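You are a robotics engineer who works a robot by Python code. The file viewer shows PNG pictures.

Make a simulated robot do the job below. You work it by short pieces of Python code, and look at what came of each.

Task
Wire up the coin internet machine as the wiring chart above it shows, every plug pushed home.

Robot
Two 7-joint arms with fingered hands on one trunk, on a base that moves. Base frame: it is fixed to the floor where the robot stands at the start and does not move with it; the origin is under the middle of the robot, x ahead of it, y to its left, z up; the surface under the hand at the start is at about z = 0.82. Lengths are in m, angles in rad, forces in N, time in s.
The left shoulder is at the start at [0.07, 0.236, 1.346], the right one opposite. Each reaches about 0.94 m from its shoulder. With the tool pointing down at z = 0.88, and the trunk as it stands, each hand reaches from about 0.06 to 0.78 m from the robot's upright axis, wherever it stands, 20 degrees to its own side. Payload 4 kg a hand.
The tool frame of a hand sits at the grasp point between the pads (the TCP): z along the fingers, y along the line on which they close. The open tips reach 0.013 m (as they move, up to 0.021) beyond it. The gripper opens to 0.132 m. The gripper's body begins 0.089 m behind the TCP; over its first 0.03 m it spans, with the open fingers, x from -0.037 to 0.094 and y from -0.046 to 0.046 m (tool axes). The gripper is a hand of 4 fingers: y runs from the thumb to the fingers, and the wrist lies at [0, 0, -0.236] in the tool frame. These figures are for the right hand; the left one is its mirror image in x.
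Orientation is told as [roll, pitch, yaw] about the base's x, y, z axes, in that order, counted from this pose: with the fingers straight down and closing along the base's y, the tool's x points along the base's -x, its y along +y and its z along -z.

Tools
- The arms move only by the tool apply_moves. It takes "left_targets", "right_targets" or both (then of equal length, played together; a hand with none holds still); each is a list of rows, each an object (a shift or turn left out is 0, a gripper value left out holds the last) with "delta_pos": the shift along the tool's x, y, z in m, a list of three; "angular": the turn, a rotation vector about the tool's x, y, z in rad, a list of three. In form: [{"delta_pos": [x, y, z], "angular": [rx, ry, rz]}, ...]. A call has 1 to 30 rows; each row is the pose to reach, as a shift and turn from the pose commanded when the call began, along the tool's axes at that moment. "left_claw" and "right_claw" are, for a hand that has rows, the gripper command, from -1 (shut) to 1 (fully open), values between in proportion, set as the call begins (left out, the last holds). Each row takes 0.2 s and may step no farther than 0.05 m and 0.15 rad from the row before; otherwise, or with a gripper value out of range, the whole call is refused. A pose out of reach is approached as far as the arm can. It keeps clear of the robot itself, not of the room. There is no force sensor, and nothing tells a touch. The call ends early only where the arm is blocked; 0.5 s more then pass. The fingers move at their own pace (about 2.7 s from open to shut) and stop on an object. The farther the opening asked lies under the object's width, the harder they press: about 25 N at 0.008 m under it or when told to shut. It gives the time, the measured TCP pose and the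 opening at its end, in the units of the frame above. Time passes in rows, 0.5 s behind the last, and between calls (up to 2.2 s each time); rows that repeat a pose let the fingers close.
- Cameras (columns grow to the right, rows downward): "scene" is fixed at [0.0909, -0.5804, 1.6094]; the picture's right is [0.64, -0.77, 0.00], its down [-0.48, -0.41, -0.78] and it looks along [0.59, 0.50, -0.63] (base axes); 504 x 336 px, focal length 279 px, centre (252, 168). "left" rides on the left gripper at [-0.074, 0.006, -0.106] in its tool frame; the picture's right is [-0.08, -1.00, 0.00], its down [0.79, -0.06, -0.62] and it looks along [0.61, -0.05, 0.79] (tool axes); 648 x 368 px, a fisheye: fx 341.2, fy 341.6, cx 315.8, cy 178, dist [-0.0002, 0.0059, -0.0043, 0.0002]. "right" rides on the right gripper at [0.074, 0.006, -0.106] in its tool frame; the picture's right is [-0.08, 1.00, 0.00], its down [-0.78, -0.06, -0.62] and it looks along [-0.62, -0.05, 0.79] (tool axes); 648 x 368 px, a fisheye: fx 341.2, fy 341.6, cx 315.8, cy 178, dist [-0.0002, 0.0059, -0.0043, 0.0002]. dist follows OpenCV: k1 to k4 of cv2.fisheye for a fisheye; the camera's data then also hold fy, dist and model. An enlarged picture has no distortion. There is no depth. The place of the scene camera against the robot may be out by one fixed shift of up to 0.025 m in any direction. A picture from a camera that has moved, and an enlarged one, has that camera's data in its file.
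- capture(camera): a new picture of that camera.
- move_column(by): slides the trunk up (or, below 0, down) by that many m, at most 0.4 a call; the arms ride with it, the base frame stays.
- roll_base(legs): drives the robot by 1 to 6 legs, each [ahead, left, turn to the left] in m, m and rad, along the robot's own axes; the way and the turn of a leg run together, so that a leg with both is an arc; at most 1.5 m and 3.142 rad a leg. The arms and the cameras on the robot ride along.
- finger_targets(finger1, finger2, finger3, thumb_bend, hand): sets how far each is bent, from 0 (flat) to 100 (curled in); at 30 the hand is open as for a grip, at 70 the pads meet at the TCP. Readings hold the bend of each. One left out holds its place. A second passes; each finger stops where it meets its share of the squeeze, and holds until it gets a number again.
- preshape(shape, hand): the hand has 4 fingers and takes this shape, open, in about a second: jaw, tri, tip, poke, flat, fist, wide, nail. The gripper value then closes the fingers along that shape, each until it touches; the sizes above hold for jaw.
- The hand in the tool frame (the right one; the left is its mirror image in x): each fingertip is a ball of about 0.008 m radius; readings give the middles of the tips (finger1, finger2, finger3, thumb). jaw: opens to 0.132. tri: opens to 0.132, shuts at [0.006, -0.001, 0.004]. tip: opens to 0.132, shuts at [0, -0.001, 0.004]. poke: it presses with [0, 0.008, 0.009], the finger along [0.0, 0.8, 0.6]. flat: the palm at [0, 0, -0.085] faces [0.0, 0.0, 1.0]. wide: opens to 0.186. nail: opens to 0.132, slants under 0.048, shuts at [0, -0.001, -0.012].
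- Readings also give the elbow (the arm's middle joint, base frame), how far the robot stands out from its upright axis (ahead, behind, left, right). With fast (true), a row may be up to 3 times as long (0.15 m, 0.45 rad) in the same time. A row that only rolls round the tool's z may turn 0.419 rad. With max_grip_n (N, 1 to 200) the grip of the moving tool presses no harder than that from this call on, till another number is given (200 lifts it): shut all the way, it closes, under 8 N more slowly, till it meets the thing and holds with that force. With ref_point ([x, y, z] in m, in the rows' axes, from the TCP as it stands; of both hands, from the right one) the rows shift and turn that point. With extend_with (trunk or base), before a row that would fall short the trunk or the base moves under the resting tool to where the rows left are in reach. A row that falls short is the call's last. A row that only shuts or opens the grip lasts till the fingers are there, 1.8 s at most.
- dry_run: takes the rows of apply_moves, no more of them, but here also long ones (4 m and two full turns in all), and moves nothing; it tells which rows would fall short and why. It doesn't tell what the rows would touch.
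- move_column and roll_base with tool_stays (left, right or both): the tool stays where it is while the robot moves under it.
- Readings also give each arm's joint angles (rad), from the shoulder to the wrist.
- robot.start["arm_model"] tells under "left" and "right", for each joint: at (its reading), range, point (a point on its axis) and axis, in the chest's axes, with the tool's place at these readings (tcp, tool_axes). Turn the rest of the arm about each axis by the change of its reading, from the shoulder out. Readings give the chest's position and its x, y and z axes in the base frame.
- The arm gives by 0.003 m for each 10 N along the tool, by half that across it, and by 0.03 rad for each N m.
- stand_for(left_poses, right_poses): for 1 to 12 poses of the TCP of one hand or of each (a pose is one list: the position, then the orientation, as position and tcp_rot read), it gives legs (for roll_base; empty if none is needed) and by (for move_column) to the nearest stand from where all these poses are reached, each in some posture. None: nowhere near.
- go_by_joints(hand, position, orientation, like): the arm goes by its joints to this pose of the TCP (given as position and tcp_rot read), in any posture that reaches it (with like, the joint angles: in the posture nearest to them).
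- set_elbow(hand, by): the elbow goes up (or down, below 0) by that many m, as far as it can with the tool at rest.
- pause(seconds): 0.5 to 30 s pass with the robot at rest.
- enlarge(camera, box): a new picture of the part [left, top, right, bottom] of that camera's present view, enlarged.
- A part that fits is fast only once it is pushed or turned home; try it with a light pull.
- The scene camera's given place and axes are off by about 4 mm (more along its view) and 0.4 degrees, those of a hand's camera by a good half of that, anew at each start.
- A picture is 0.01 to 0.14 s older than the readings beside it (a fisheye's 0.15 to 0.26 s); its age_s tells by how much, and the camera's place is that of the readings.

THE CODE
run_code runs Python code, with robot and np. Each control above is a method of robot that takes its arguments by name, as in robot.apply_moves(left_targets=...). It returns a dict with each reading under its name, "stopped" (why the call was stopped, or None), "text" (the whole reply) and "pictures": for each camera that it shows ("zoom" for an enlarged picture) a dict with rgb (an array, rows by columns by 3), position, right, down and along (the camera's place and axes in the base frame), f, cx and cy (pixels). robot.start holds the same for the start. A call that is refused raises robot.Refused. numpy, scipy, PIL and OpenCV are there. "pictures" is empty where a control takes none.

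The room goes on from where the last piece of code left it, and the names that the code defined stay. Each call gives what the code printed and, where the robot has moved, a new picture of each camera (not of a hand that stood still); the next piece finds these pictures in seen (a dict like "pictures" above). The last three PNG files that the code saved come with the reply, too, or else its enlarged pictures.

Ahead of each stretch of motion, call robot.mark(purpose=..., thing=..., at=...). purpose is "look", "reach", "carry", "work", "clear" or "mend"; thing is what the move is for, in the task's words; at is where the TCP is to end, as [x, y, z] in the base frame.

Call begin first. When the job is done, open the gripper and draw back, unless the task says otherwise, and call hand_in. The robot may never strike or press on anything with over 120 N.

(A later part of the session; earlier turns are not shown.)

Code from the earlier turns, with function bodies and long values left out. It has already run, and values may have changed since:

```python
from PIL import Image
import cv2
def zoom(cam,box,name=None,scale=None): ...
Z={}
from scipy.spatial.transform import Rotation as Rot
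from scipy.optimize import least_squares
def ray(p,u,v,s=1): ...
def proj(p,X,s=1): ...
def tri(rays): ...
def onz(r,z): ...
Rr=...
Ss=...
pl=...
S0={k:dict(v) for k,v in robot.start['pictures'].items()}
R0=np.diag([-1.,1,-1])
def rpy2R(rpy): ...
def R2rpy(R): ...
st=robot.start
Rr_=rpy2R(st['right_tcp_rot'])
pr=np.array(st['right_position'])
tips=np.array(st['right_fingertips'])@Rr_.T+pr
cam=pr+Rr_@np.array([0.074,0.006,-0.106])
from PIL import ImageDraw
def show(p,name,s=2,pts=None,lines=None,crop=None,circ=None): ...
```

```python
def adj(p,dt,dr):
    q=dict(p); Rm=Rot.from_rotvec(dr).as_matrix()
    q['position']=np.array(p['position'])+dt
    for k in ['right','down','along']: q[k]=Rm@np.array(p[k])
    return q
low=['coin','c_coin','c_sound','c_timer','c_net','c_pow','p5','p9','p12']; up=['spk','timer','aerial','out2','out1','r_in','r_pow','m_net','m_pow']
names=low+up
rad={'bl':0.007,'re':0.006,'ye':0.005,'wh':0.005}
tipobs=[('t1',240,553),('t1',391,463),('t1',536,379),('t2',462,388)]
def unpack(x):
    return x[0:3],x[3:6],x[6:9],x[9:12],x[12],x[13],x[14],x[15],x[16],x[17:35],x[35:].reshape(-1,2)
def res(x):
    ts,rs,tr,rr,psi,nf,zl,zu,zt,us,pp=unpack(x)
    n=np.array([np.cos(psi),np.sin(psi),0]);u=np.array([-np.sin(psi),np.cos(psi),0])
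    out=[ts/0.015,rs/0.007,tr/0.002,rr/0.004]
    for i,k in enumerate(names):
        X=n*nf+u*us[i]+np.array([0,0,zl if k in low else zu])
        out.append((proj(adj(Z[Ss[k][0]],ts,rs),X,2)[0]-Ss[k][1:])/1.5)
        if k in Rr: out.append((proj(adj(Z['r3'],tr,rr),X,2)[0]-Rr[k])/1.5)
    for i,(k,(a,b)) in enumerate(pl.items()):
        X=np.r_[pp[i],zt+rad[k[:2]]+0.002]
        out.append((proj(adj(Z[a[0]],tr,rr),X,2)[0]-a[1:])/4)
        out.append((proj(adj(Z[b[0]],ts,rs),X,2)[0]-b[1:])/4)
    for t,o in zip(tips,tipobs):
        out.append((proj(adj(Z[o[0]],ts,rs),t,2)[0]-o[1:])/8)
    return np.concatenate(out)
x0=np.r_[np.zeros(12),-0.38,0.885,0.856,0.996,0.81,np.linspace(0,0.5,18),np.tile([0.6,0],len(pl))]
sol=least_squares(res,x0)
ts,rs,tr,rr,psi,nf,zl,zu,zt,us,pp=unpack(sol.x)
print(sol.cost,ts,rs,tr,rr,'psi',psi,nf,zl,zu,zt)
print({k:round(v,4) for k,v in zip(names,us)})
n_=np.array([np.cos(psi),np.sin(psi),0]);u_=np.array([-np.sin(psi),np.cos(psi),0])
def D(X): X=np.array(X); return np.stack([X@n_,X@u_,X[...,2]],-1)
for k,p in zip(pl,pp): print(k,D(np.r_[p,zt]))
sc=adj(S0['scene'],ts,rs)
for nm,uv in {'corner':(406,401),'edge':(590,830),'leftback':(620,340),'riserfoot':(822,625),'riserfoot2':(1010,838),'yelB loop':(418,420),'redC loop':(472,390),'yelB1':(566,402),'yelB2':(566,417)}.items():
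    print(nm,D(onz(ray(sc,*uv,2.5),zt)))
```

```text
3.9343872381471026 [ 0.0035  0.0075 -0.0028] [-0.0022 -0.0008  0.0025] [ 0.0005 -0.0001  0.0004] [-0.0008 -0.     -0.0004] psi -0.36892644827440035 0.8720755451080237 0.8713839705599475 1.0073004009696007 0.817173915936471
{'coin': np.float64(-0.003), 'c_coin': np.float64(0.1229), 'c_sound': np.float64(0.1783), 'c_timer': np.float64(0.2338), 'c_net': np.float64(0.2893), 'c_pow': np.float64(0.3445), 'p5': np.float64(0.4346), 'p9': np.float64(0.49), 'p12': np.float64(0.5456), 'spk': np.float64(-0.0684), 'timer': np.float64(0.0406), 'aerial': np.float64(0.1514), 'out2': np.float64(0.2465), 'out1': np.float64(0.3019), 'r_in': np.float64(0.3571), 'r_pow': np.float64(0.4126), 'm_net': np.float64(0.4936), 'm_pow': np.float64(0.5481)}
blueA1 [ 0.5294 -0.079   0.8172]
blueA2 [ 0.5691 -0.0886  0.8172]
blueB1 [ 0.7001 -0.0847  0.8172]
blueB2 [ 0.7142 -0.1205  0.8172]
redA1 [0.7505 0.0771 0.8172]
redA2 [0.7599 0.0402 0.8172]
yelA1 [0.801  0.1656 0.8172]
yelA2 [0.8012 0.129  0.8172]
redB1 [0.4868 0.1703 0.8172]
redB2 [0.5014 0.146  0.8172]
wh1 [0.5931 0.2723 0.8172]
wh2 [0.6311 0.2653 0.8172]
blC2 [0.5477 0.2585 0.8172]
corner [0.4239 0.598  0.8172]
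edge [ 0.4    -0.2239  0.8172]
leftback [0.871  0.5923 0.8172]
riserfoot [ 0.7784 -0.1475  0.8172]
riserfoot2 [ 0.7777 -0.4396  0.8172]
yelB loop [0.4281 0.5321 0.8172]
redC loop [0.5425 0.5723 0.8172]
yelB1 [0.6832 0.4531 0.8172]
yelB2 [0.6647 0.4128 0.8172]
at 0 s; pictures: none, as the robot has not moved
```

```python
for nm,uv,zs in [('legfoot',(487,648),[0]),('lowshelf',(490,640),[0.1,0.2,0.3]),('lowshelf2',(562,835),[0.1,0.2,0.3]),('midshelf',(476,574),[0.4,0.5,0.6]),('cab1',(240,502),[0]),('cab2',(420,445),[0]),('basecorner',(412,811),[0.2,0.25]),('edge',(470,545),[zt]),('edge',(545,700),[zt]),('edge',(608,838),[zt])]:
    print(nm,[D(onz(ray(sc,*uv,2.5),z)) for z in zs])
def onn(r,nn):
    o,d=r; return o+d*(nn-o@n_)/(d@n_)
for nm,uv in [('shelf front',(900,125)),('shelf front',(680,42))]:
    print(nm,[D(onn(ray(sc,*uv,2.5),q)) for q in [0.6,0.7,0.8,0.97]])
Z['x1']=zoom('right',[375,55,445,135],'a.png',1.4)
Z['x2']=zoom('scene',[218,192,260,220],'b.png',2)
Z['x3']=zoom('right',[205,0,275,60],'c.png',1.2)
```

```text
legfoot [array([0.4663, 0.583 , 0.    ])]
lowshelf [array([0.4697, 0.5333, 0.1   ]), array([0.4581, 0.4647, 0.2   ]), array([0.4465, 0.3961, 0.3   ])]
lowshelf2 [array([0.443 , 0.0457, 0.1   ]), array([0.4332, 0.0095, 0.2   ]), array([ 0.4233, -0.0268,  0.3   ])]
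midshelf [array([0.4643, 0.4967, 0.4   ]), array([0.4502, 0.4141, 0.5   ]), array([0.4362, 0.3315, 0.6   ])]
cab1 [array([-0.0446,  1.4623,  0.    ])]
cab2 [array([0.5345, 1.4603, 0.    ])]
basecorner [array([0.2015, 0.1839, 0.2   ]), array([0.2048, 0.1596, 0.25  ])]
edge [array([0.4154, 0.2072, 0.8172])]
edge [array([ 0.416 , -0.0688,  0.8172])]
edge [array([ 0.4129, -0.2396,  0.8172])]
shelf front [array([ 0.6   , -0.2361,  1.497 ]), array([ 0.7   , -0.1496,  1.4611]), array([ 0.8   , -0.0631,  1.4252]), array([0.97  , 0.084 , 1.3642])]
shelf front [array([ 0.6   , -0.0193,  1.4997]), array([0.7   , 0.1381, 1.4647]), array([0.8   , 0.2956, 1.4296]), array([0.97  , 0.5634, 1.3701])]
at 0 s; pictures: a.png, b.png, c.png
```

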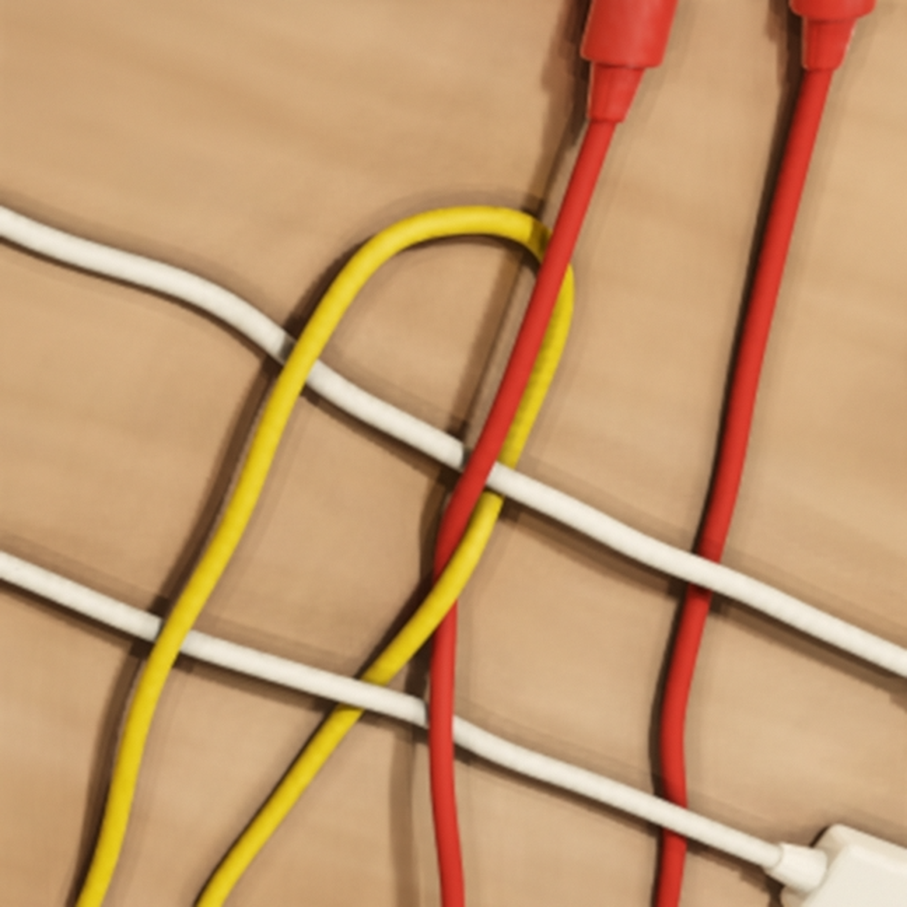

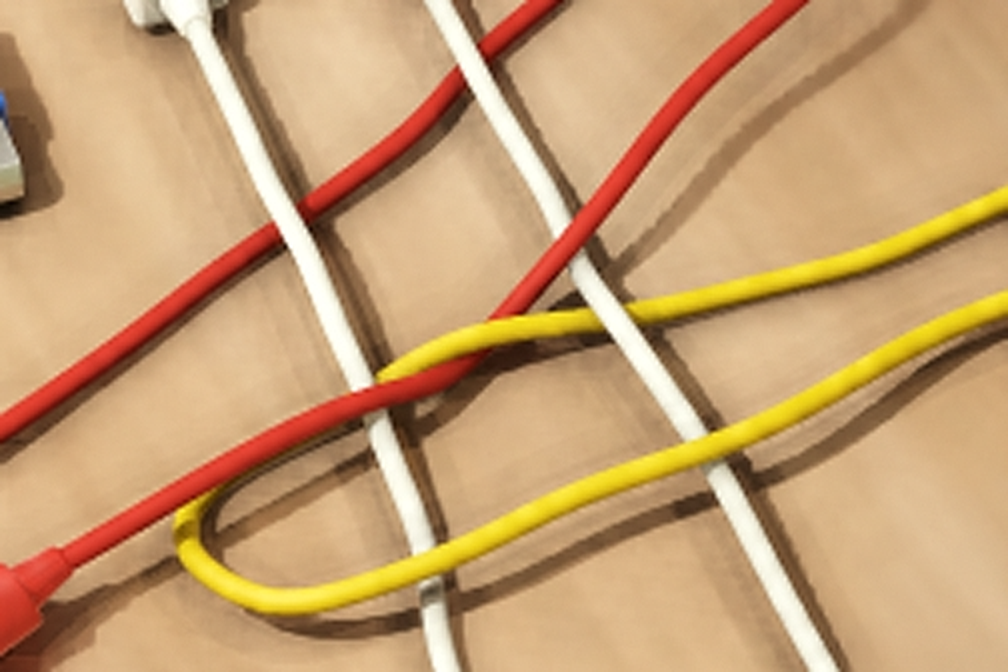

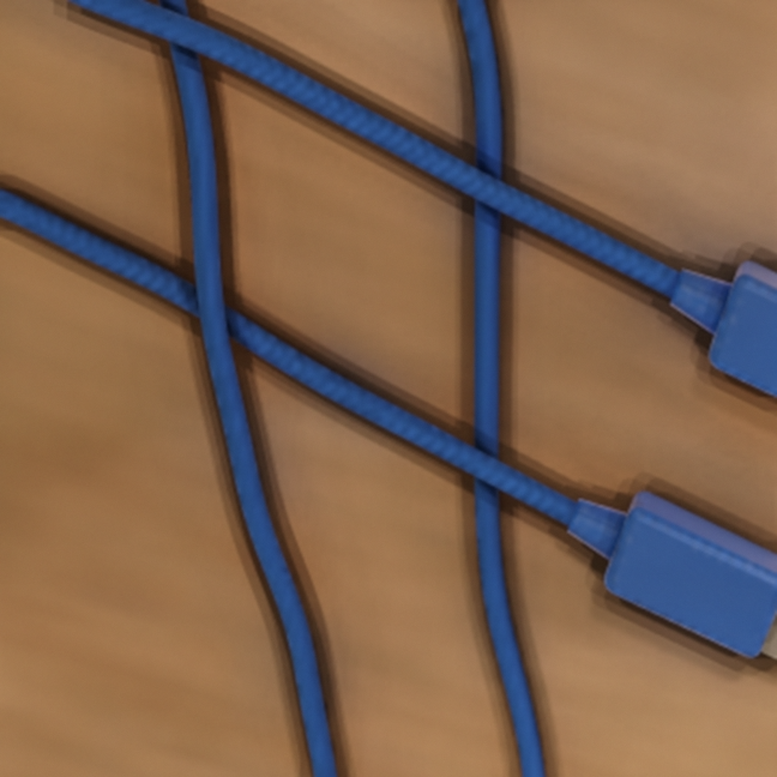

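```python
AM=robot.start['arm_model']
def fk(hand,q,full=False):
    m=AM[hand]; Rc=np.eye(3); tc=np.zeros(3); pts=[]
    for i in range(7):
        p=np.array(m['point'][i]); a=np.array(m['axis'][i]); a=a/np.linalg.norm(a)
        pts.append(Rc@p+tc)
        Ri=Rot.from_rotvec(a*(q[i]-m['at'][i])).as_matrix()
        tc=tc+Rc@(p-Ri@p); Rc=Rc@Ri
    P=Rc@np.array(m['tcp'])+tc; R=Rc@np.array(m['tool_axes']).T
    return (P,R,np.array(pts)) if full else (P,R)
def ik(hand,P,R,q0,w=0.02):
    rg=np.array(AM[hand]['range']); mid=rg.mean(1); half=(rg[:,1]-rg[:,0])/2
    def f(q):
        p,r=fk(hand,q)
        return np.r_[(p-P)*10,Rot.from_matrix(r@R.T).as_rotvec()*2,w*((q-mid)/half)**3]
    s=least_squares(f,np.clip(q0,rg[:,0]+1e-3,rg[:,1]-1e-3),bounds=(rg[:,0],rg[:,1]))
    return s.x,np.linalg.norm(s.fun[:6]),np.min(np.minimum(s.x-rg[:,0],rg[:,1]-s.x))
def Rz(a): return Rot.from_euler('z',a).as_matrix()
def Ry(a): return Rot.from_euler('y',a).as_matrix()
def Rx(a): return Rot.from_euler('x',a).as_matrix()
def Rplug(phi,th,hand='right'):
    R=Rz(phi)@Ry(-th)@R0
    return R if hand=='right' else R@Rz(np.pi)
th=np.radians(33)
for zc in [1.345,1.2]:
  for ur in [0.25]:
    print('chest z',zc,'u',ur)
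    for nm,(n,u,z,ph) in {'coin':(0.85,0,0.871,0),'spk':(0.85,-0.07,1.007,0),'cpow':(0.85,0.345,0.871,0),'12':(0.85,0.545,0.871,0),'redA':(0.75,0.05,0.825,0.1),'blueA':(0.53,-0.08,0.825,1.57),'white':(0.6,0.27,0.825,1.5),'redB':(0.49,0.16,0.825,3.4),'redB-':(0.49,0.16,0.825,-2.9),'blueC':(0.53,0.26,0.825,-1.57)}.items():
        q,e,mg=ik('right',np.array([n-0.085,u-ur,z-zc]),Rplug(ph,th),np.array([0,1.5,0.7,1.5,-0.5,0.5,1.0-ph]))
        print(nm,q.round(2),round(e,3),round(mg,2),fk('right',q,1)[2][3].round(2))
```

```text
chest z 1.345 u 0.25
coin [ 0.84  0.45 -0.8   1.01 -0.71 -0.74 -0.28] 0.0 0.76 [ 0.32 -0.37 -0.2 ]
spk [ 1.38  0.73 -1.46  1.21 -0.95 -0.35  0.33] 0.0 0.51 [ 0.34 -0.44 -0.05]
cpow [ 1.02 -0.4  -0.73  0.22 -0.04 -0.8  -0.72] 0.046 0.0 [ 0.34 -0.08 -0.14]
12 [-1.15  2.57  0.82  1.95 -0.18 -0.2   1.07] 4.256 0.0 [ 0.35 -0.41  0.11]
redA [ 0.63  0.58 -0.91  1.4  -0.64 -0.8  -0.17] 0.0 0.83 [ 0.26 -0.41 -0.23]
blueA [ 0.92  1.15 -1.49  1.48 -0.88  0.35 -1.29] 0.0 0.58 [ 0.2  -0.54 -0.1 ]
white [ 0.98  0.47 -1.48  1.42 -0.84 -0.1  -0.78] 0.0 0.63 [ 0.34 -0.36 -0.18]
redB [-1.15  2.57  0.51  2.08 -0.49  0.25 -1.99] 1.692 0.0 [ 0.35 -0.41  0.1 ]
redB- [ 0.19 -0.12 -0.31  1.41 -0.   -2.01  1.67] 0.578 0.0 [ 0.16 -0.18 -0.33]
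blueC [ 0.49 -0.15 -1.03  1.17 -0.   -2.01  0.91] 0.091 0.0 [ 0.24 -0.16 -0.29]
chest z 1.2 u 0.25
coin [ 1.44  0.63 -1.54  1.25 -0.99 -0.39  0.49] 0.0 0.48 [ 0.36 -0.41 -0.04]
spk [-1.05  2.53  0.81  1.34 -0.79  0.12  0.8 ] 0.0 0.04 [ 0.33 -0.42  0.13]
cpow [-1.15  2.57  0.87  1.83 -0.32 -0.21  1.05] 2.198 0.0 [ 0.35 -0.4   0.11]
12 [-1.15  2.57  0.97  1.92 -0.25 -0.2   1.08] 3.603 0.0 [ 0.35 -0.4   0.11]
redA [ 1.32  0.76 -1.55  1.66 -0.97 -0.57  0.61] 0.0 0.5 [ 0.33 -0.45 -0.07]
blueA [-0.88  2.1   0.18  1.84 -0.37  0.58 -0.81] 0.0 0.28 [ 0.22 -0.53  0.09]
white [ 1.36  0.57 -1.63  1.73 -0.89  0.01 -0.4 ] 0.0 0.57 [ 0.37 -0.4  -0.07]
redB [-1.15  2.57  0.84  2.03 -0.85  0.49 -1.93] 0.997 0.0 [ 0.35 -0.4   0.11]
redB- [-1.15  2.57  0.82  1.62 -1.33  0.92  3.  ] 2.451 0.0 [ 0.35 -0.41  0.11]
blueC [-1.15  2.57  0.99  2.19 -0.91  0.01  3.  ] 1.952 0.0 [ 0.35 -0.4   0.11]
at 0 s; pictures: none, as the robot has not moved
```

```python
targets={'coin':(0.85,0,0.871,0),'spk':(0.85,-0.07,1.007,0),'cpow':(0.85,0.345,0.871,0),'12':(0.85,0.545,0.871,0),'mpow':(0.85,0.548,1.007,0),'redA':(0.75,0.05,0.825,0.1),'blueB':(0.71,-0.12,0.825,0.3),'blueA':(0.53,-0.08,0.825,1.57),'white':(0.6,0.27,0.825,1.5),'redB':(0.49,0.16,0.825,3.4),'blueC':(0.53,0.26,0.825,-1.57),'yelB':(0.68,0.45,0.825,-0.4),'redC':(0.8,0.55,0.825,0)}
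def evalstand(nr,ur,hd,zc,th=np.radians(33)):
    out={}
    for nm,(n,u,z,ph) in targets.items():
        P=Rz(-hd)@np.array([n-nr,u-ur,z-zc]); best=None
        for q0 in ([1.0,0.5,-1.2,1.4,-0.7,-0.4,np.clip(0.2-(ph-hd),-2.8,2.8)],):
            q,e,mg=ik('right',P,Rplug(ph-hd,th),np.array(q0))
            if best is None or (e<0.01,mg)>(best[1]<0.01,best[2]): best=(q,e,mg)
        out[nm]=round(best[2],2) if best[1]<0.01 else -round(best[1],2)
    return out
for hd in [0,0.37,0.6]:
  for ur in [0.3,0.42]:
    for zc in [1.3,1.18]:
        print(hd,ur,zc,{k:float(v) for k,v in evalstand(0.075,ur,hd,zc).items()})
```

```text
0 0.3 1.3 {'coin': 0.63, 'spk': 0.48, 'cpow': 0.25, '12': -0.69, 'mpow': -0.54, 'redA': 0.7, 'blueB': 0.78, 'blueA': 0.5, 'white': 0.61, 'redB': 0.19, 'blueC': -0.41, 'yelB': 0.09, 'redC': -0.58}
0 0.3 1.18 {'coin': 0.48, 'spk': 0.37, 'cpow': 0.28, '12': -0.54, 'mpow': -0.57, 'redA': 0.51, 'blueB': 0.61, 'blueA': 0.32, 'white': 0.56, 'redB': 0.19, 'blueC': -0.17, 'yelB': -0.09, 'redC': -0.39}
0 0.42 1.3 {'coin': 0.66, 'spk': 0.5, 'cpow': 0.57, '12': -0.11, 'mpow': 0.05, 'redA': 0.75, 'blueB': 0.76, 'blueA': 0.43, 'white': 0.59, 'redB': 0.14, 'blueC': -0.12, 'yelB': 0.43, 'redC': 0.05}
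0 0.42 1.18 {'coin': 0.51, 'spk': 0.37, 'cpow': 0.39, '12': 0.06, 'mpow': 0.02, 'redA': 0.56, 'blueB': 0.6, 'blueA': 0.2, 'white': 0.52, 'redB': 0.08, 'blueC': -0.21, 'yelB': 0.2, 'redC': 0.16}
0.37 0.3 1.3 {'coin': 0.71, 'spk': 0.47, 'cpow': 0.71, '12': 0.2, 'mpow': 0.31, 'redA': 0.75, 'blueB': 0.88, 'blueA': 0.82, 'white': 0.66, 'redB': 0.28, 'blueC': -0.49, 'yelB': 0.34, 'redC': 0.28}
0.37 0.3 1.18 {'coin': 0.46, 'spk': 0.19, 'cpow': 0.33, '12': 0.32, 'mpow': 0.26, 'redA': 0.55, 'blueB': 0.68, 'blueA': 0.58, 'white': 0.44, 'redB': 0.21, 'blueC': -0.58, 'yelB': 0.16, 'redC': 0.35}
0.37 0.42 1.3 {'coin': 0.79, 'spk': 0.52, 'cpow': 0.52, '12': 0.63, 'mpow': 0.29, 'redA': 0.86, 'blueB': 0.93, 'blueA': 0.87, 'white': 0.67, 'redB': 0.19, 'blueC': -0.45, 'yelB': 0.19, 'redC': 0.67}
0.37 0.42 1.18 {'coin': 0.54, 'spk': 0.2, 'cpow': 0.35, '12': 0.3, 'mpow': 0.26, 'redA': 0.66, 'blueB': 0.67, 'blueA': 0.61, 'white': 0.46, 'redB': 0.05, 'blueC': -0.55, 'yelB': 0.21, 'redC': 0.3}
0.6 0.3 1.3 {'coin': 0.92, 'spk': 0.69, 'cpow': 0.43, '12': 0.66, 'mpow': 0.24, 'redA': 0.63, 'blueB': 0.75, 'blueA': 0.73, 'white': 0.51, 'redB': 0.22, 'blueC': -0.68, 'yelB': 0.16, 'redC': 0.67}
0.6 0.3 1.18 {'coin': 0.75, 'spk': 0.53, 'cpow': 0.28, '12': 0.25, 'mpow': 0.2, 'redA': 0.43, 'blueB': 0.44, 'blueA': 0.41, 'white': 0.29, 'redB': 0.06, 'blueC': -0.8, 'yelB': 0.18, 'redC': 0.25}
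0.6 0.42 1.3 {'coin': 0.86, 'spk': 0.65, 'cpow': 0.55, '12': 0.7, 'mpow': 0.27, 'redA': 0.79, 'blueB': 0.83, 'blueA': 0.38, 'white': 0.56, 'redB': 0.1, 'blueC': -0.54, 'yelB': 0.17, 'redC': 0.72}
0.6 0.42 1.18 {'coin': 0.68, 'spk': 0.53, 'cpow': 0.3, '12': 0.28, 'mpow': 0.22, 'redA': 0.54, 'blueB': 0.54, 'blueA': 0.56, 'white': 0.35, 'redB': 0.4, 'blueC': -0.66, 'yelB': 0.17, 'redC': 0.28}
at 0 s; pictures: none, as the robot has not moved
```

```python
def W(n,u,z): return n*n_+u*u_+np.array([0,0,z])
tgt=W(0.075,0.42,0)
robot.mark(purpose='reach',thing='the coin internet machine',at=[float(pr[0]+tgt[0]),float(pr[1]+tgt[1]),float(pr[2])])
last=robot.roll_base(legs=[[float(tgt[0]),float(tgt[1]),0.0]])
print(last['text'])
```

```text
t: 3.1
left_position: [0.6095, 0.5015, 1.2442]
left_tcp_rot: [0.0, 0.003, 0.002]
left_grip_width: 0.1316
left_shape: jaw
left_bend: [30.0, 30.0, 30.0, 30.0]
left_fingertips: [[-0.0226, 0.0742, 0.0046], [-0.0007, 0.0737, 0.0051], [0.0231, 0.0734, 0.0058], [0.0002, -0.0757, 0.0038]]
left_joint angles: [2.367, 0.616, -1.763, 2.201, -1.412, 0.682, -1.564]
left_elbow: [0.5069, 0.7803, 1.5566]
right_position: [0.658, 0.1564, 1.2324]
right_tcp_rot: [0.001, 0.003, 0.0]
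right_grip_width: 0.132
right_shape: jaw
right_bend: [30.0, 30.0, 30.0, 30.0]
right_fingertips: [[0.0232, 0.0741, 0.0049], [0.0, 0.0739, 0.0049], [-0.0232, 0.0744, 0.0049], [-0.0003, -0.0758, 0.0037]]
right_joint angles: [-0.419, 2.557, 0.738, 2.131, -1.047, 0.728, 1.342]
right_elbow: [0.4365, -0.0432, 1.6086]
trunk travel left (down, up): [-0.825, 0.115]
robot x, y, heading: [0.2176, 0.368, -0.003]
stands out: [0.49, 0.288, 0.483, 0.49]
chest position: [0.2244, 0.3674, 1.3451]
chest axes: [[1.0, 0.0006, -0.0033], [-0.0006, 1.0, -0.0007], [0.0033, 0.0007, 1.0]]
at 3 s; pictures: scene, right, left
```

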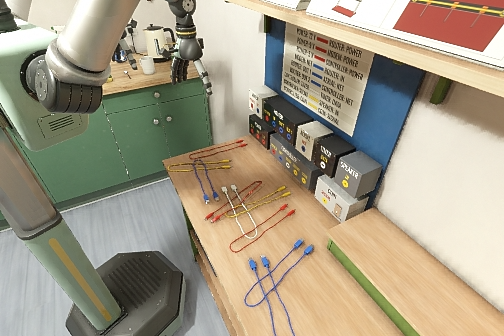

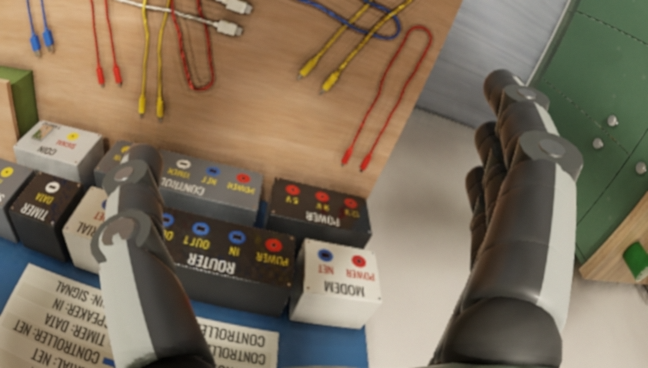

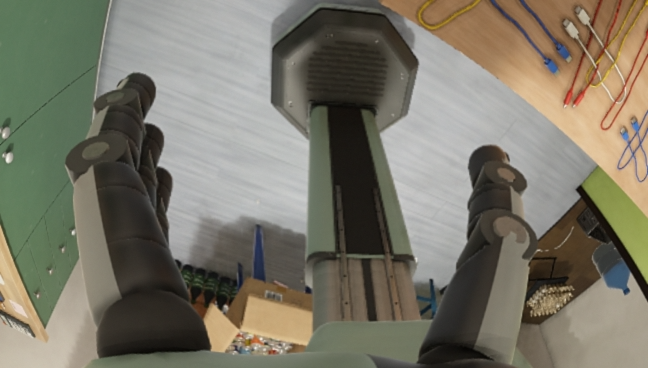

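```python
Z['q1']=zoom('right',[265,170,385,290],'a.png',1.5)
Z['q2']=zoom('right',[150,145,300,295],'b.png',1.5)
Z['q3']=zoom('right',[280,0,450,180],'c.png',1.5)
Z['q4']=zoom('right',[0,115,120,235])
Z['q5']=zoom('right',[75,30,235,130])
```

```text
at 3 s; pictures: a.png, b.png, c.png
```

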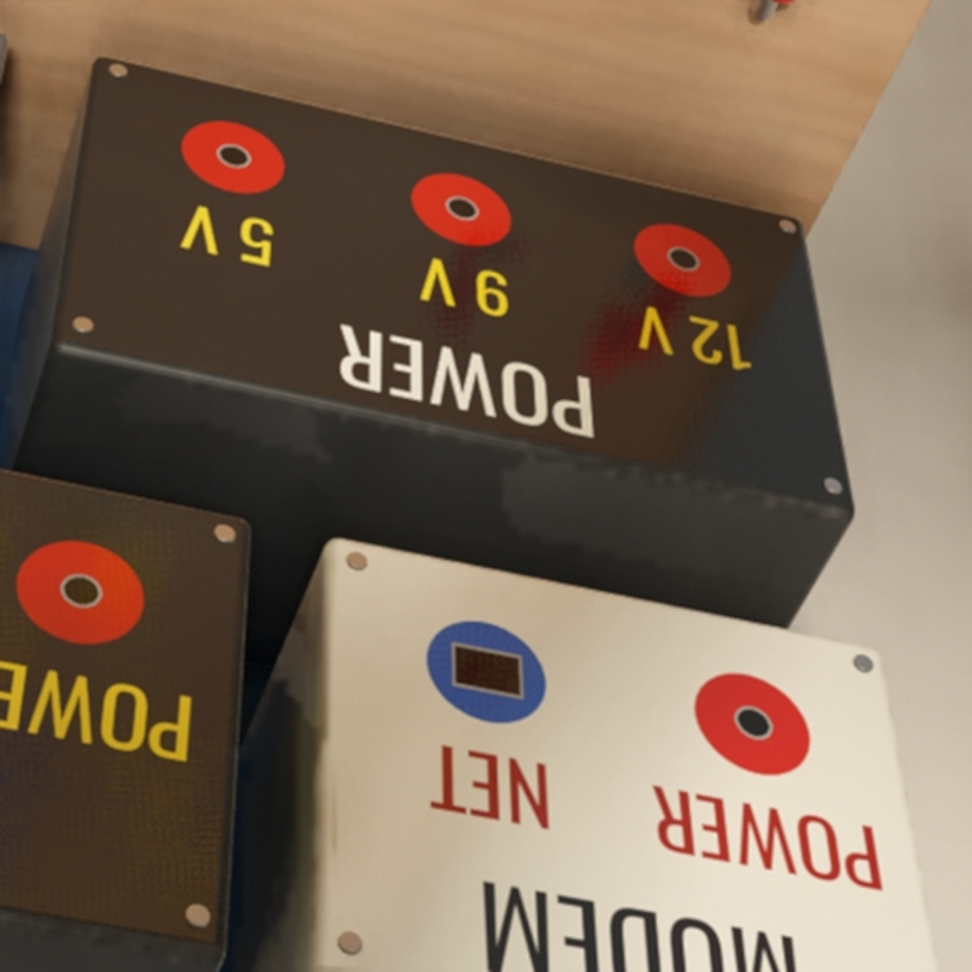

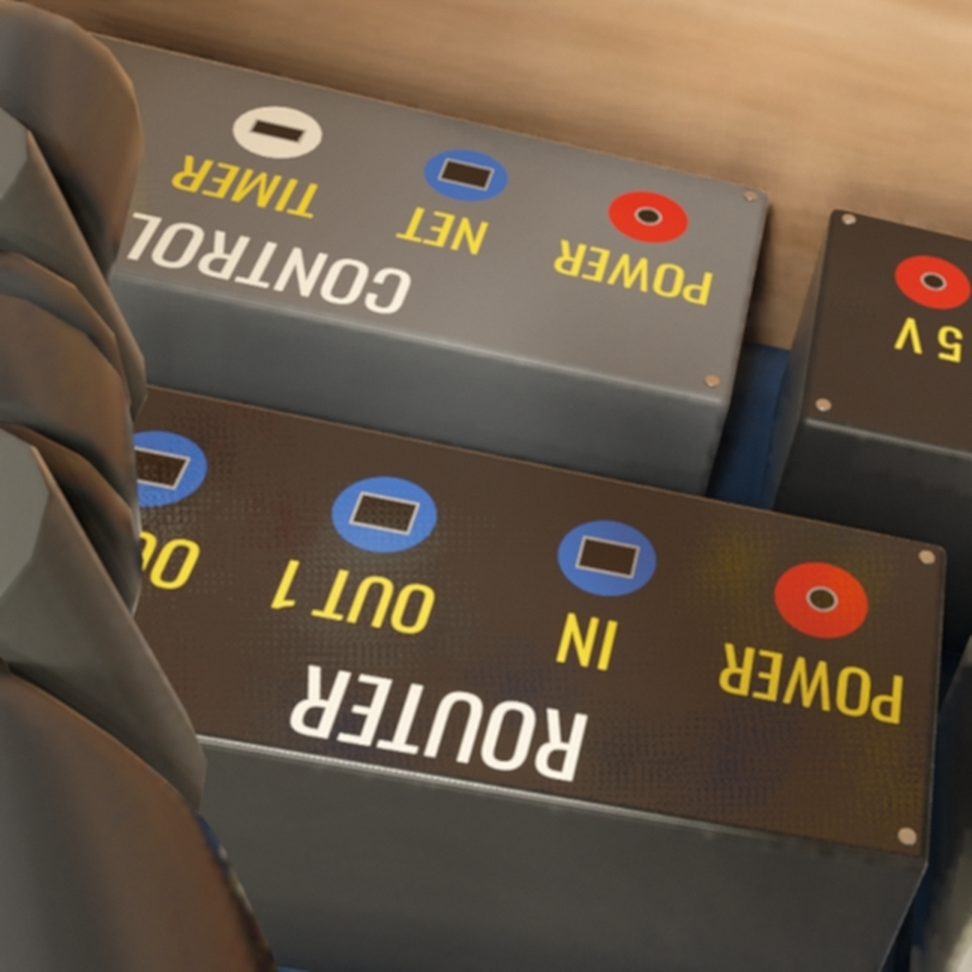

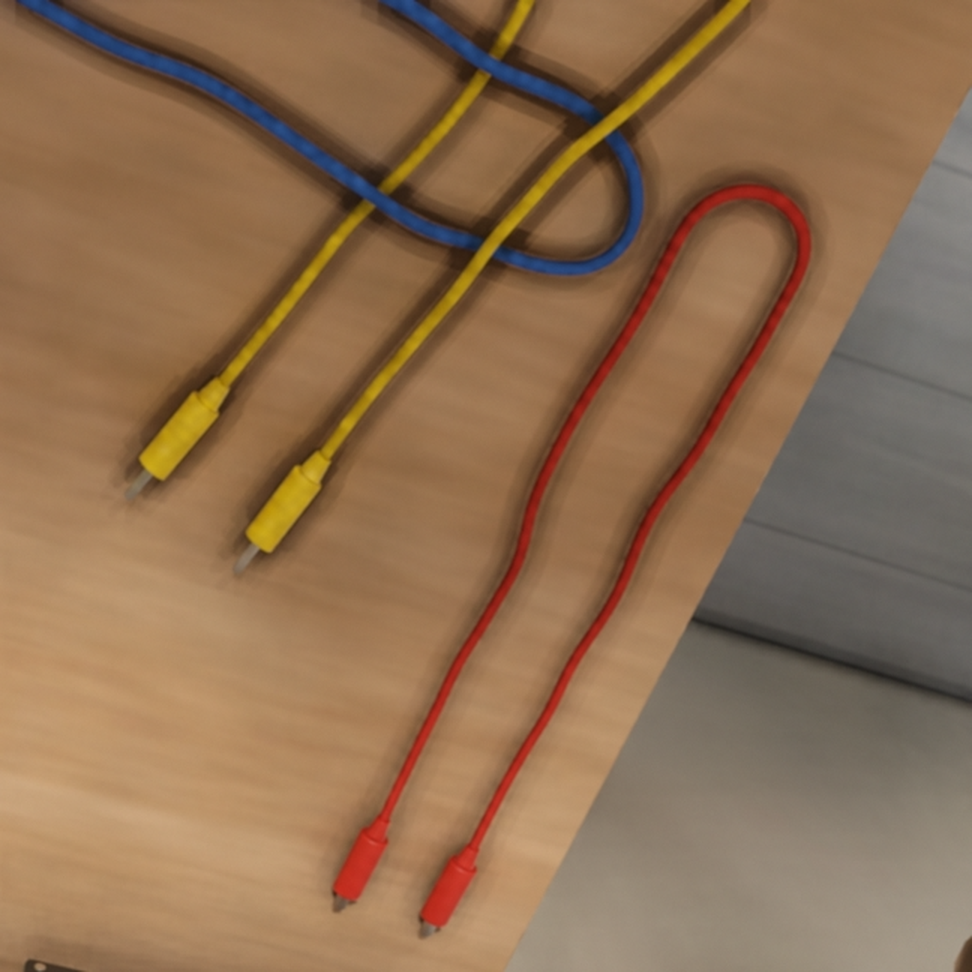

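```python
from scipy.ndimage import map_coordinates, gaussian_filter, gaussian_filter1d
ez=np.array([0,0,1.])
M=dict(psi=psi,nf=nf,zl=zl,zu=zu,us=dict(zip(names,us)),zt=zt)
def sock(k): return W(M['nf'],M['us'][k],M['zl'] if k in low else M['zu'])
def sample(p,X):
    uv=proj(p,X.reshape(-1,3)); im=p['rgb'].astype(float)
    out=np.stack([map_coordinates(im[...,c],[uv[:,1],uv[:,0]],order=1,cval=np.nan) for c in range(3)],-1)
    return out.reshape(X.shape[:-1]+(3,))
def ring(p,X,rmin=0.008,rmax=0.0155,iters=3,Rk=None,arc=None):
    X=np.array(X,float); ang=np.linspace(0,2*np.pi,120,endpoint=False)
    if arc is not None: ang=np.radians(np.linspace(arc[0],arc[1],100))
    dirs=np.cos(ang)[:,None]*u_+np.sin(ang)[:,None]*ez
    rng=np.random.default_rng(0)
    for it in range(iters):
        rs_=np.arange(rmin,rmax,0.00005)
        S=sample(p,X+dirs[:,None,:]*rs_[None,:,None])
        G=np.linalg.norm(gaussian_filter1d(S,4,axis=1,order=1),axis=2); G=np.nan_to_num(G)
        j=G.argmax(1); ok=(j>2)&(j<len(rs_)-3)&(G.max(1)>0.25*np.percentile(G.max(1),80))
        P=np.stack([np.cos(ang),np.sin(ang)],1)*rs_[j][:,None]; P=P[ok]
        if len(P)<15: return None
        best=None
        for t in range(200):
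            s=P[rng.choice(len(P),3,replace=False)]
            try: c=np.linalg.solve(np.c_[2*s,np.ones(3)],(s**2).sum(1))
            except: continue
            r=np.sqrt(c[2]+c[0]**2+c[1]**2); inl=np.abs(np.hypot(*(P-c[:2]).T)-r)<0.00025
            if 0.010<r<0.014 and (best is None or inl.sum()>best.sum()): best=inl
        if best is None: return None
        s=P[best]; c=np.linalg.lstsq(np.c_[2*s,np.ones(len(s))],(s**2).sum(1),rcond=None)[0]
        r=np.sqrt(c[2]+c[0]**2+c[1]**2)
        X=X+c[0]*u_+c[1]*ez; rmin,rmax=r-0.0015,r+0.0015
    return X,r,int(best.sum())
OBS=[]
for key in ['s1','s2','s3','r3','q1','q2','q4']:
    p=Z[key]; pa=adj(p,ts,rs) if key[0]=='s' else p
    for k in names:
        uv=proj(pa,sock(k))[0]; h,w=p['rgb'].shape[:2]
        if 15<uv[0]<w-15 and 15<uv[1]<h-15:
            o=ring(pa,sock(k),0.007,0.017)
            if o and o[2]>70:
                print(key,k,(D(o[0])-D(sock(k)))*1000,round(o[1]*1000,2),o[2])
                OBS.append((key,k,proj(pa,o[0])[0],o[1]/np.linalg.norm(o[0]-pa['position'])))
```

```text
s1 p5 [ 0.      0.295  -0.0023] 12.13 75
s1 p9 [ 0.      0.2389 -0.0613] 12.12 86
s1 out2 [ 0.     -0.0557  0.0587] 12.22 103
s1 out1 [ 0.      0.1368 -0.001 ] 12.19 93
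s1 r_in [0.     0.1607 0.0339] 12.18 95
s1 r_pow [-0.     -0.0572 -0.0034] 12.25 100
s1 m_net [-0.     -0.4835  0.0049] 12.07 78
s1 m_pow [-0.      0.2575 -0.0167] 12.05 84
s2 c_sound [ 0.     -0.0335 -0.1386] 12.28 90
s2 c_timer [-0.     -0.1385 -0.1184] 12.33 96
s2 c_net [-0.     -0.0002 -0.121 ] 12.01 93
s2 c_pow [-0.      0.0394 -0.152 ] 12.19 84
s2 timer [ 0.     -0.0223  0.0973] 12.27 110
s2 aerial [ 0.     -0.0154  0.0807] 12.04 102
s2 out2 [ 0.     -0.0383  0.0442] 12.23 101
s2 out1 [ 0.      0.1244 -0.0373] 12.21 97
s3 coin [ 0.     -0.0317 -0.0765] 11.99 94
s3 c_coin [-0.     -0.055  -0.1342] 12.27 90
s3 c_sound [-0.     -0.0713 -0.1617] 12.28 93
s3 spk [0.     0.0659 0.0817] 12.17 114
s3 timer [ 0.     -0.0168  0.0971] 12.28 112
r3 c_coin [ 0.      0.5537 -0.9652] 12.43 95
r3 c_timer [-0.      0.4835 -0.9268] 12.5 71
r3 spk [ 0.      0.3793 -0.891 ] 12.38 108
r3 timer [ 0.      0.463  -0.8657] 12.55 111
r3 aerial [ 0.      0.6597 -0.9533] 11.77 94
r3 out2 [ 0.      0.6972 -0.8695] 12.4 84
r3 out1 [ 0.      0.9701 -0.8712] 12.4 77
q1 p5 [0.     0.3412 1.2321] 12.19 120
q1 p9 [0.     0.0674 1.3407] 12.19 120
q1 p12 [ 0.     -0.4551  1.4128] 12.17 120
q1 r_pow [0.     0.1069 0.3114] 12.18 120
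q1 m_net [ 0.     -0.5534  0.3671] 12.02 120
q1 m_pow [-0.      0.0913  0.4046] 11.97 120
q2 c_timer [0.     0.3164 0.8619] 12.25 120
q2 c_net [0.     0.1935 0.9797] 12.1 120
q2 c_pow [-0.      0.2574  1.0995] 11.95 120
q2 p5 [0.    0.43  1.218] 12.27 110
q2 out2 [0.     0.182  0.3075] 12.2 74
q2 out1 [-0.      0.3321  0.3404] 12.28 120
q2 r_in [-0.      0.3647  0.3812] 12.22 120
q2 r_pow [0.     0.1623 0.4117] 12.22 120
q4 coin [0.     0.2075 0.523 ] 11.92 109
q4 spk [ 0.     -0.4792  0.1381] 12.27 120
q4 timer [ 0.     -0.1449  0.2022] 12.35 120
at 3 s; pictures: none, as the robot has not moved
```

```python
def ortho(p,n0,n1,u0,u1,z,res=0.0002):
    ns=np.arange(n1,n0,-res); us_=np.arange(u1,u0,-res)
    X=ns[:,None,None]*n_+us_[None,:,None]*u_+z*ez
    return np.nan_to_num(sample(p,X)).clip(0,255).astype(np.uint8)
def grid(im,n0,n1,u0,u1,res,step=0.01):
    im=Image.fromarray(im); d=ImageDraw.Draw(im)
    for n in np.arange(np.ceil(n0/step)*step,n1,step):
        y=(n1-n)/res; d.line([0,y,8,y],fill=(0,0,0)); d.text((10,y-5),'%.2f'%n,fill=(0,0,0))
        for u in np.arange(np.ceil(u0/step)*step,u1,step):
            x=(u1-u)/res; d.line([x-2,y,x+2,y],fill=(0,0,0)); d.line([x,y-2,x,y+2],fill=(0,0,0))
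    for u in np.arange(np.ceil(u0/step)*step,u1,step):
        x=(u1-u)/res; d.text((x-10,0),'%.2f'%u,fill=(0,0,0))
    return im
b=(0.72,0.84,0.02,0.19)
i1=grid(ortho(Z['q5'],*b,0.823,0.00017),*b,0.00017); i2=grid(ortho(adj(Z['r2'],tr,rr),*b,0.823,0.00017),*b,0.00017)
i1.save('a.png'); i2.save('b.png')
Z['s_all']=zoom('scene',[150,130,378,282])
b=(0.40,0.88,-0.2,0.62)
grid(ortho(adj(seen['scene'],ts,rs),*b,0.822,0.0007),*b,0.0007,0.05).save('c.png')
```

```text
at 3 s; pictures: a.png, b.png, c.png
```

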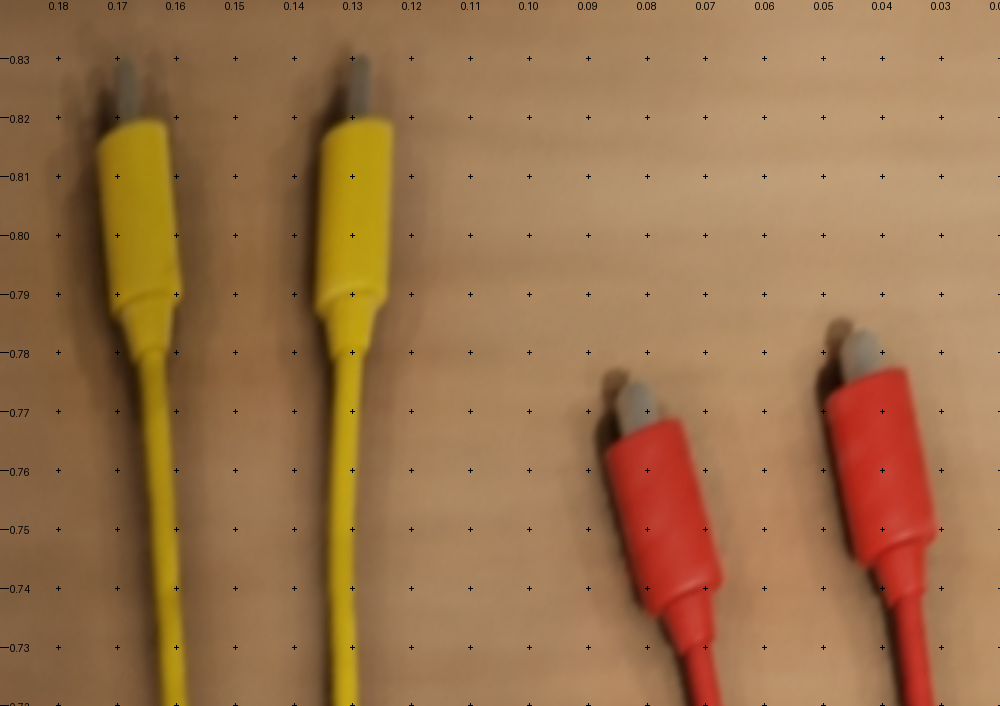

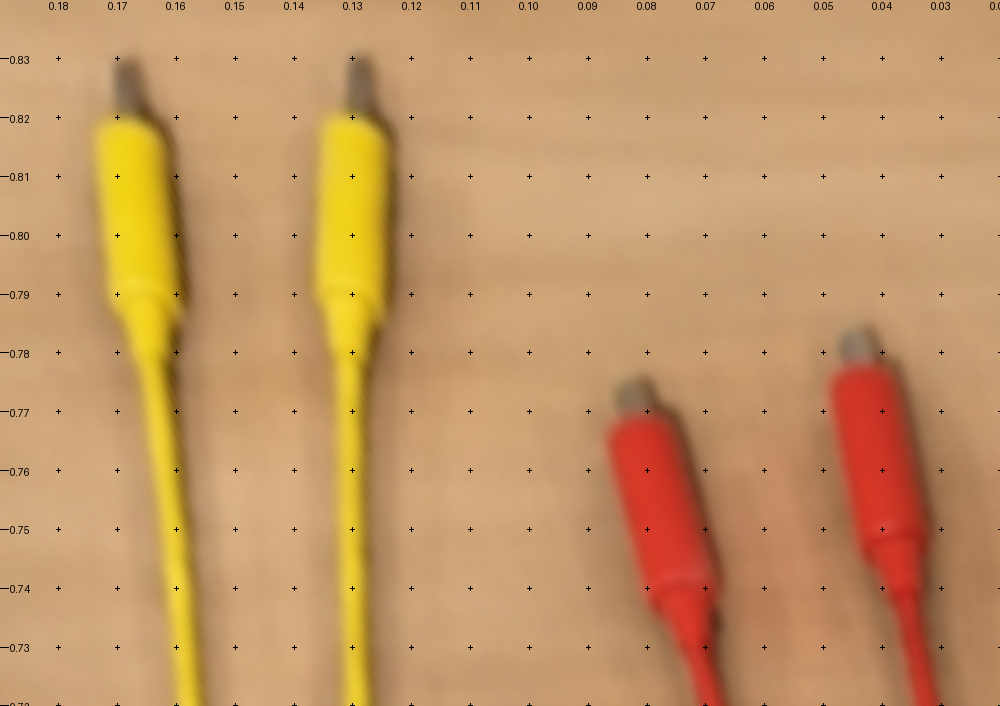

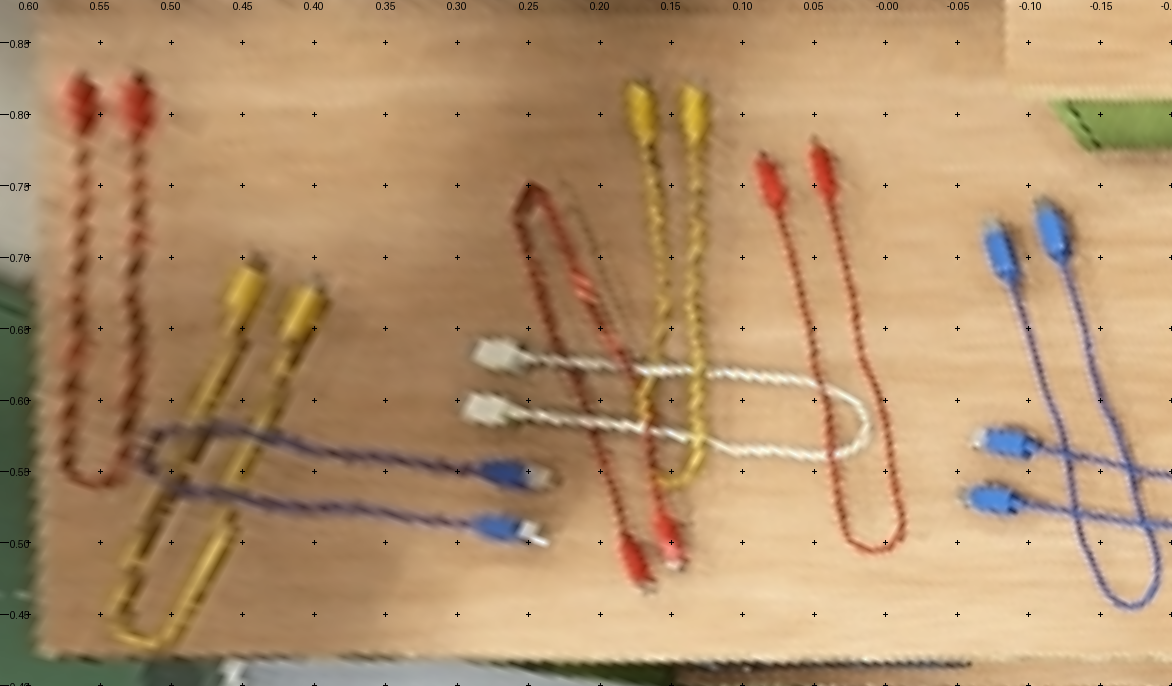

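```python
def chest(st=None):
    st=st or last
    return np.array(st['chest position']),np.array(st['chest axes']).T
def pose(hand='right',st=None):
    st=st or last
    return np.array(st[hand+'_position']),rpy2R(st[hand+'_tcp_rot'])
def ikw(hand,P,R,q0,w=0.02):
    c,C=chest(); return ik(hand,C.T@(P-c),C.T@R,np.array(q0),w)
def fkw(hand,q):
    c,C=chest(); P,R,pts=fk(hand,q,True); return C@P+c,C@R,pts@C.T+c
TH=np.radians(33)
Pg=W(0.69,0.07,0.95); Rg=Rplug(psi+np.radians(13),TH)
qg,e,mg=ikw('right',Pg,Rg,[1.0,0.5,-1.2,1.4,-0.7,-0.4,0.2]); print(qg,e,mg)
q0=np.array(last['right_joint angles'])
for s in np.linspace(0,1,11):
    P,R,pts=fkw('right',q0+(qg-q0)*s); print(round(s,1),D(P),D(R[:,2]),D(pts[3]),D(pts[5]))
```

```text
[ 0.3489  1.7867 -1.0304  1.9879 -0.3248 -0.2625  0.2989] 3.392408354631438e-05 0.5254063577046326
0.0 [0.5536 0.3819 1.2328] [ 0.     -0.0001 -1.    ] [0.4205 0.1179 1.6114] [0.5536 0.3819 1.4691]
0.1 [0.5991 0.348  1.2277] [ 0.0763  0.0729 -0.9944] [0.4082 0.0851 1.6046] [0.581  0.3307 1.4627]
0.2 [0.6383 0.3089 1.2193] [ 0.1558  0.1326 -0.9789] [0.3958 0.0536 1.5935] [0.6015 0.2776 1.4506]
0.3 [0.6703 0.267  1.206 ] [ 0.2346  0.1771 -0.9558] [0.3839 0.0239 1.5784] [0.6149 0.2251 1.4318]
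0.4 [0.6947 0.2244 1.1865] [ 0.309   0.2056 -0.9286] [ 0.3728 -0.0033  1.5595] [0.6217 0.1757 1.4059]
0.5 [0.7113 0.1836 1.1603] [ 0.3756  0.2184 -0.9007] [ 0.3631 -0.0276  1.5372] [0.6225 0.1319 1.3731]
0.6 [0.7203 0.1469 1.1273] [ 0.4318  0.2173 -0.8754] [ 0.3552 -0.0486  1.5121] [0.6183 0.0955 1.3342]
0.7 [0.7221 0.1163 1.0883] [ 0.4758  0.2045 -0.8555] [ 0.3494 -0.0659  1.4847] [0.6096 0.0679 1.2904]
0.8 [0.7172 0.093  1.0445] [ 0.5067  0.1828 -0.8426] [ 0.346  -0.0793  1.4558] [0.5974 0.0497 1.2436]
0.9 [0.7063 0.0776 0.9978] [ 0.5247  0.1548 -0.8371] [ 0.3451 -0.0887  1.4262] [0.5823 0.041  1.1956]
1.0 [0.69 0.07 0.95] [ 0.5307  0.1225 -0.8387] [ 0.3469 -0.0941  1.3966] [0.5646 0.041  1.1482]
at 3 s; pictures: none, as the robot has not moved
```

```python
def ikp(hand,P,R,q0,j2):
    c,C=chest(); P=C.T@(P-c); R=C.T@R
    rg=np.array(AM[hand]['range'])
    def f(q):
        p,r=fk(hand,q); return np.r_[(p-P)*10,Rot.from_matrix(r@R.T).as_rotvec()*2,0.1*(q[1]-j2)]
    s=least_squares(f,q0,bounds=(rg[:,0],rg[:,1])); return s.x,np.linalg.norm(s.fun[:6])
for j2 in [0.6,0.8,1.0,1.2]:
    print(ikp('right',Pg,Rg,[0.5,0.7,-1,1.7,-0.7,-0.4,0.2],j2))
qg,e=ikp('right',Pg,Rg,[0.5,0.7,-1,1.7,-0.7,-0.4,0.2],0.9)
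for s in np.linspace(0,1,11):
    P,R,pts=fkw('right',q0+(qg-q0)*s); print(round(s,1),D(P),D(R[:,2]),D(pts[3]),D(pts[5]))
```

```text
(array([-0.2078,  0.6357,  0.7398,  1.8761, -1.4661, -0.7348, -0.2916]), np.float64(0.00040387096631330695))
(array([-0.3761,  0.8   ,  0.658 ,  1.9056, -1.2691, -0.6091, -0.2096]), np.float64(4.418509497141297e-14))
(array([-0.5943,  1.    ,  0.6132,  1.9344, -1.0417, -0.4847, -0.0976]), np.float64(5.146400602383653e-10))
(array([-0.9044,  1.2   ,  0.6795,  1.958 , -0.8086, -0.3845,  0.0274]), np.float64(9.759479901739693e-11))
0.0 [0.5536 0.3819 1.2328] [ 0.     -0.0001 -1.    ] [0.4205 0.1179 1.6114] [0.5536 0.3819 1.4691]
0.1 [0.595  0.3723 1.2357] [ 0.0771  0.1442 -0.9866] [0.4267 0.0694 1.5804] [0.5767 0.3382 1.4688]
0.2 [0.6352 0.3536 1.2352] [ 0.1641  0.2585 -0.952 ] [0.4274 0.0252 1.5428] [0.5964 0.2925 1.4601]
0.3 [0.6723 0.3262 1.229 ] [ 0.2564  0.3376 -0.9057] [ 0.4226 -0.0133  1.4997] [0.6117 0.2464 1.443 ]
0.4 [0.7043 0.2912 1.2152] [ 0.3478  0.3798 -0.8572] [ 0.4123 -0.045   1.4523] [0.6221 0.2014 1.4177]
0.5 [0.729  0.2508 1.1925] [ 0.4318  0.3867 -0.8149] [ 0.3968 -0.0693  1.4019] [0.6269 0.1594 1.385 ]
0.6 [0.7444 0.2075 1.1601] [ 0.5013  0.363  -0.7855] [ 0.3764 -0.0853  1.35  ] [0.626  0.1217 1.3457]
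0.7 [0.749  0.1645 1.1183] [ 0.5501  0.3159 -0.7731] [ 0.3518 -0.0927  1.298 ] [0.619  0.0898 1.3009]
0.8 [0.7417 0.1252 1.0679] [ 0.5731  0.254  -0.7791] [ 0.3237 -0.0912  1.2473] [0.6062 0.0651 1.252 ]
0.9 [0.7219 0.0927 1.011 ] [ 0.5671  0.1866 -0.8022] [ 0.2928 -0.0809  1.1994] [0.5879 0.0485 1.2005]
1.0 [0.69 0.07 0.95] [ 0.5307  0.1225 -0.8387] [ 0.26   -0.062   1.1554] [0.5646 0.041  1.1481]
at 3 s; pictures: none, as the robot has not moved
```

```python
qg,e=ikp('right',Pg,Rg,[0.5,0.7,-1,1.7,-0.7,-0.4,0.2],1.0)
robot.mark(purpose='reach',thing='first plug of a red cable',at=Pg.tolist())
last=robot.preshape(shape='tip',hand='right')
print(last['right_fingertips'],last['right_bend'],last['right_grip_width'])
last=robot.go_by_joints(hand='right',position=Pg.tolist(),orientation=R2rpy(Rg).tolist(),like=qg.tolist())
print(last['text']); print(Pg,R2rpy(Rg))
```

```text
[[0.0228, 0.0992, -0.0104], [0.0, 0.0739, 0.0049], [-0.0227, 0.1003, -0.0101], [-0.0002, -0.0753, 0.0038]] [4.0, 30.0, 4.0, 27.0] 0.1321
t: 8.5
left_position: [0.6088, 0.5003, 1.2435]
left_tcp_rot: [0.002, 0.002, 0.002]
left_grip_width: 0.1316
left_shape: jaw
left_bend: [30.0, 30.0, 30.0, 30.0]
left_fingertips: [[-0.0226, 0.0742, 0.0046], [-0.0007, 0.0737, 0.0051], [0.0231, 0.0734, 0.0058], [0.0002, -0.0757, 0.0038]]
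left_joint angles: [2.368, 0.616, -1.763, 2.197, -1.412, 0.684, -1.567]
left_elbow: [0.5053, 0.7756, 1.5565]
right_position: [0.6686, -0.1831, 0.9512]
right_tcp_rot: [0.002, -0.578, -0.141]
right_grip_width: 0.132
right_shape: tip
right_bend: [2.0, 30.0, 2.0, 30.0]
right_fingertips: [[0.0229, 0.1008, -0.0105], [0.0, 0.0739, 0.0049], [-0.0229, 0.1014, -0.0112], [-0.0002, -0.0753, 0.0038]]
right_joint angles: [-0.611, 0.998, 0.628, 1.951, -1.042, -0.485, -0.089]
right_elbow: [0.2122, -0.174, 1.1896]
trunk travel left (down, up): [-0.825, 0.115]
robot x, y, heading: [0.2176, 0.3679, -0.003]
stands out: [0.489, 0.288, 0.48, 0.639]
chest position: [0.2226, 0.3654, 1.3448]
chest axes: [[1.0, 0.0004, -0.002], [-0.0004, 1.0, 0.0012], [0.002, -0.0012, 1.0]]
[ 0.6688 -0.1835  0.95  ] [ 0.    -0.576 -0.142]
at 9 s; pictures: scene, right
```

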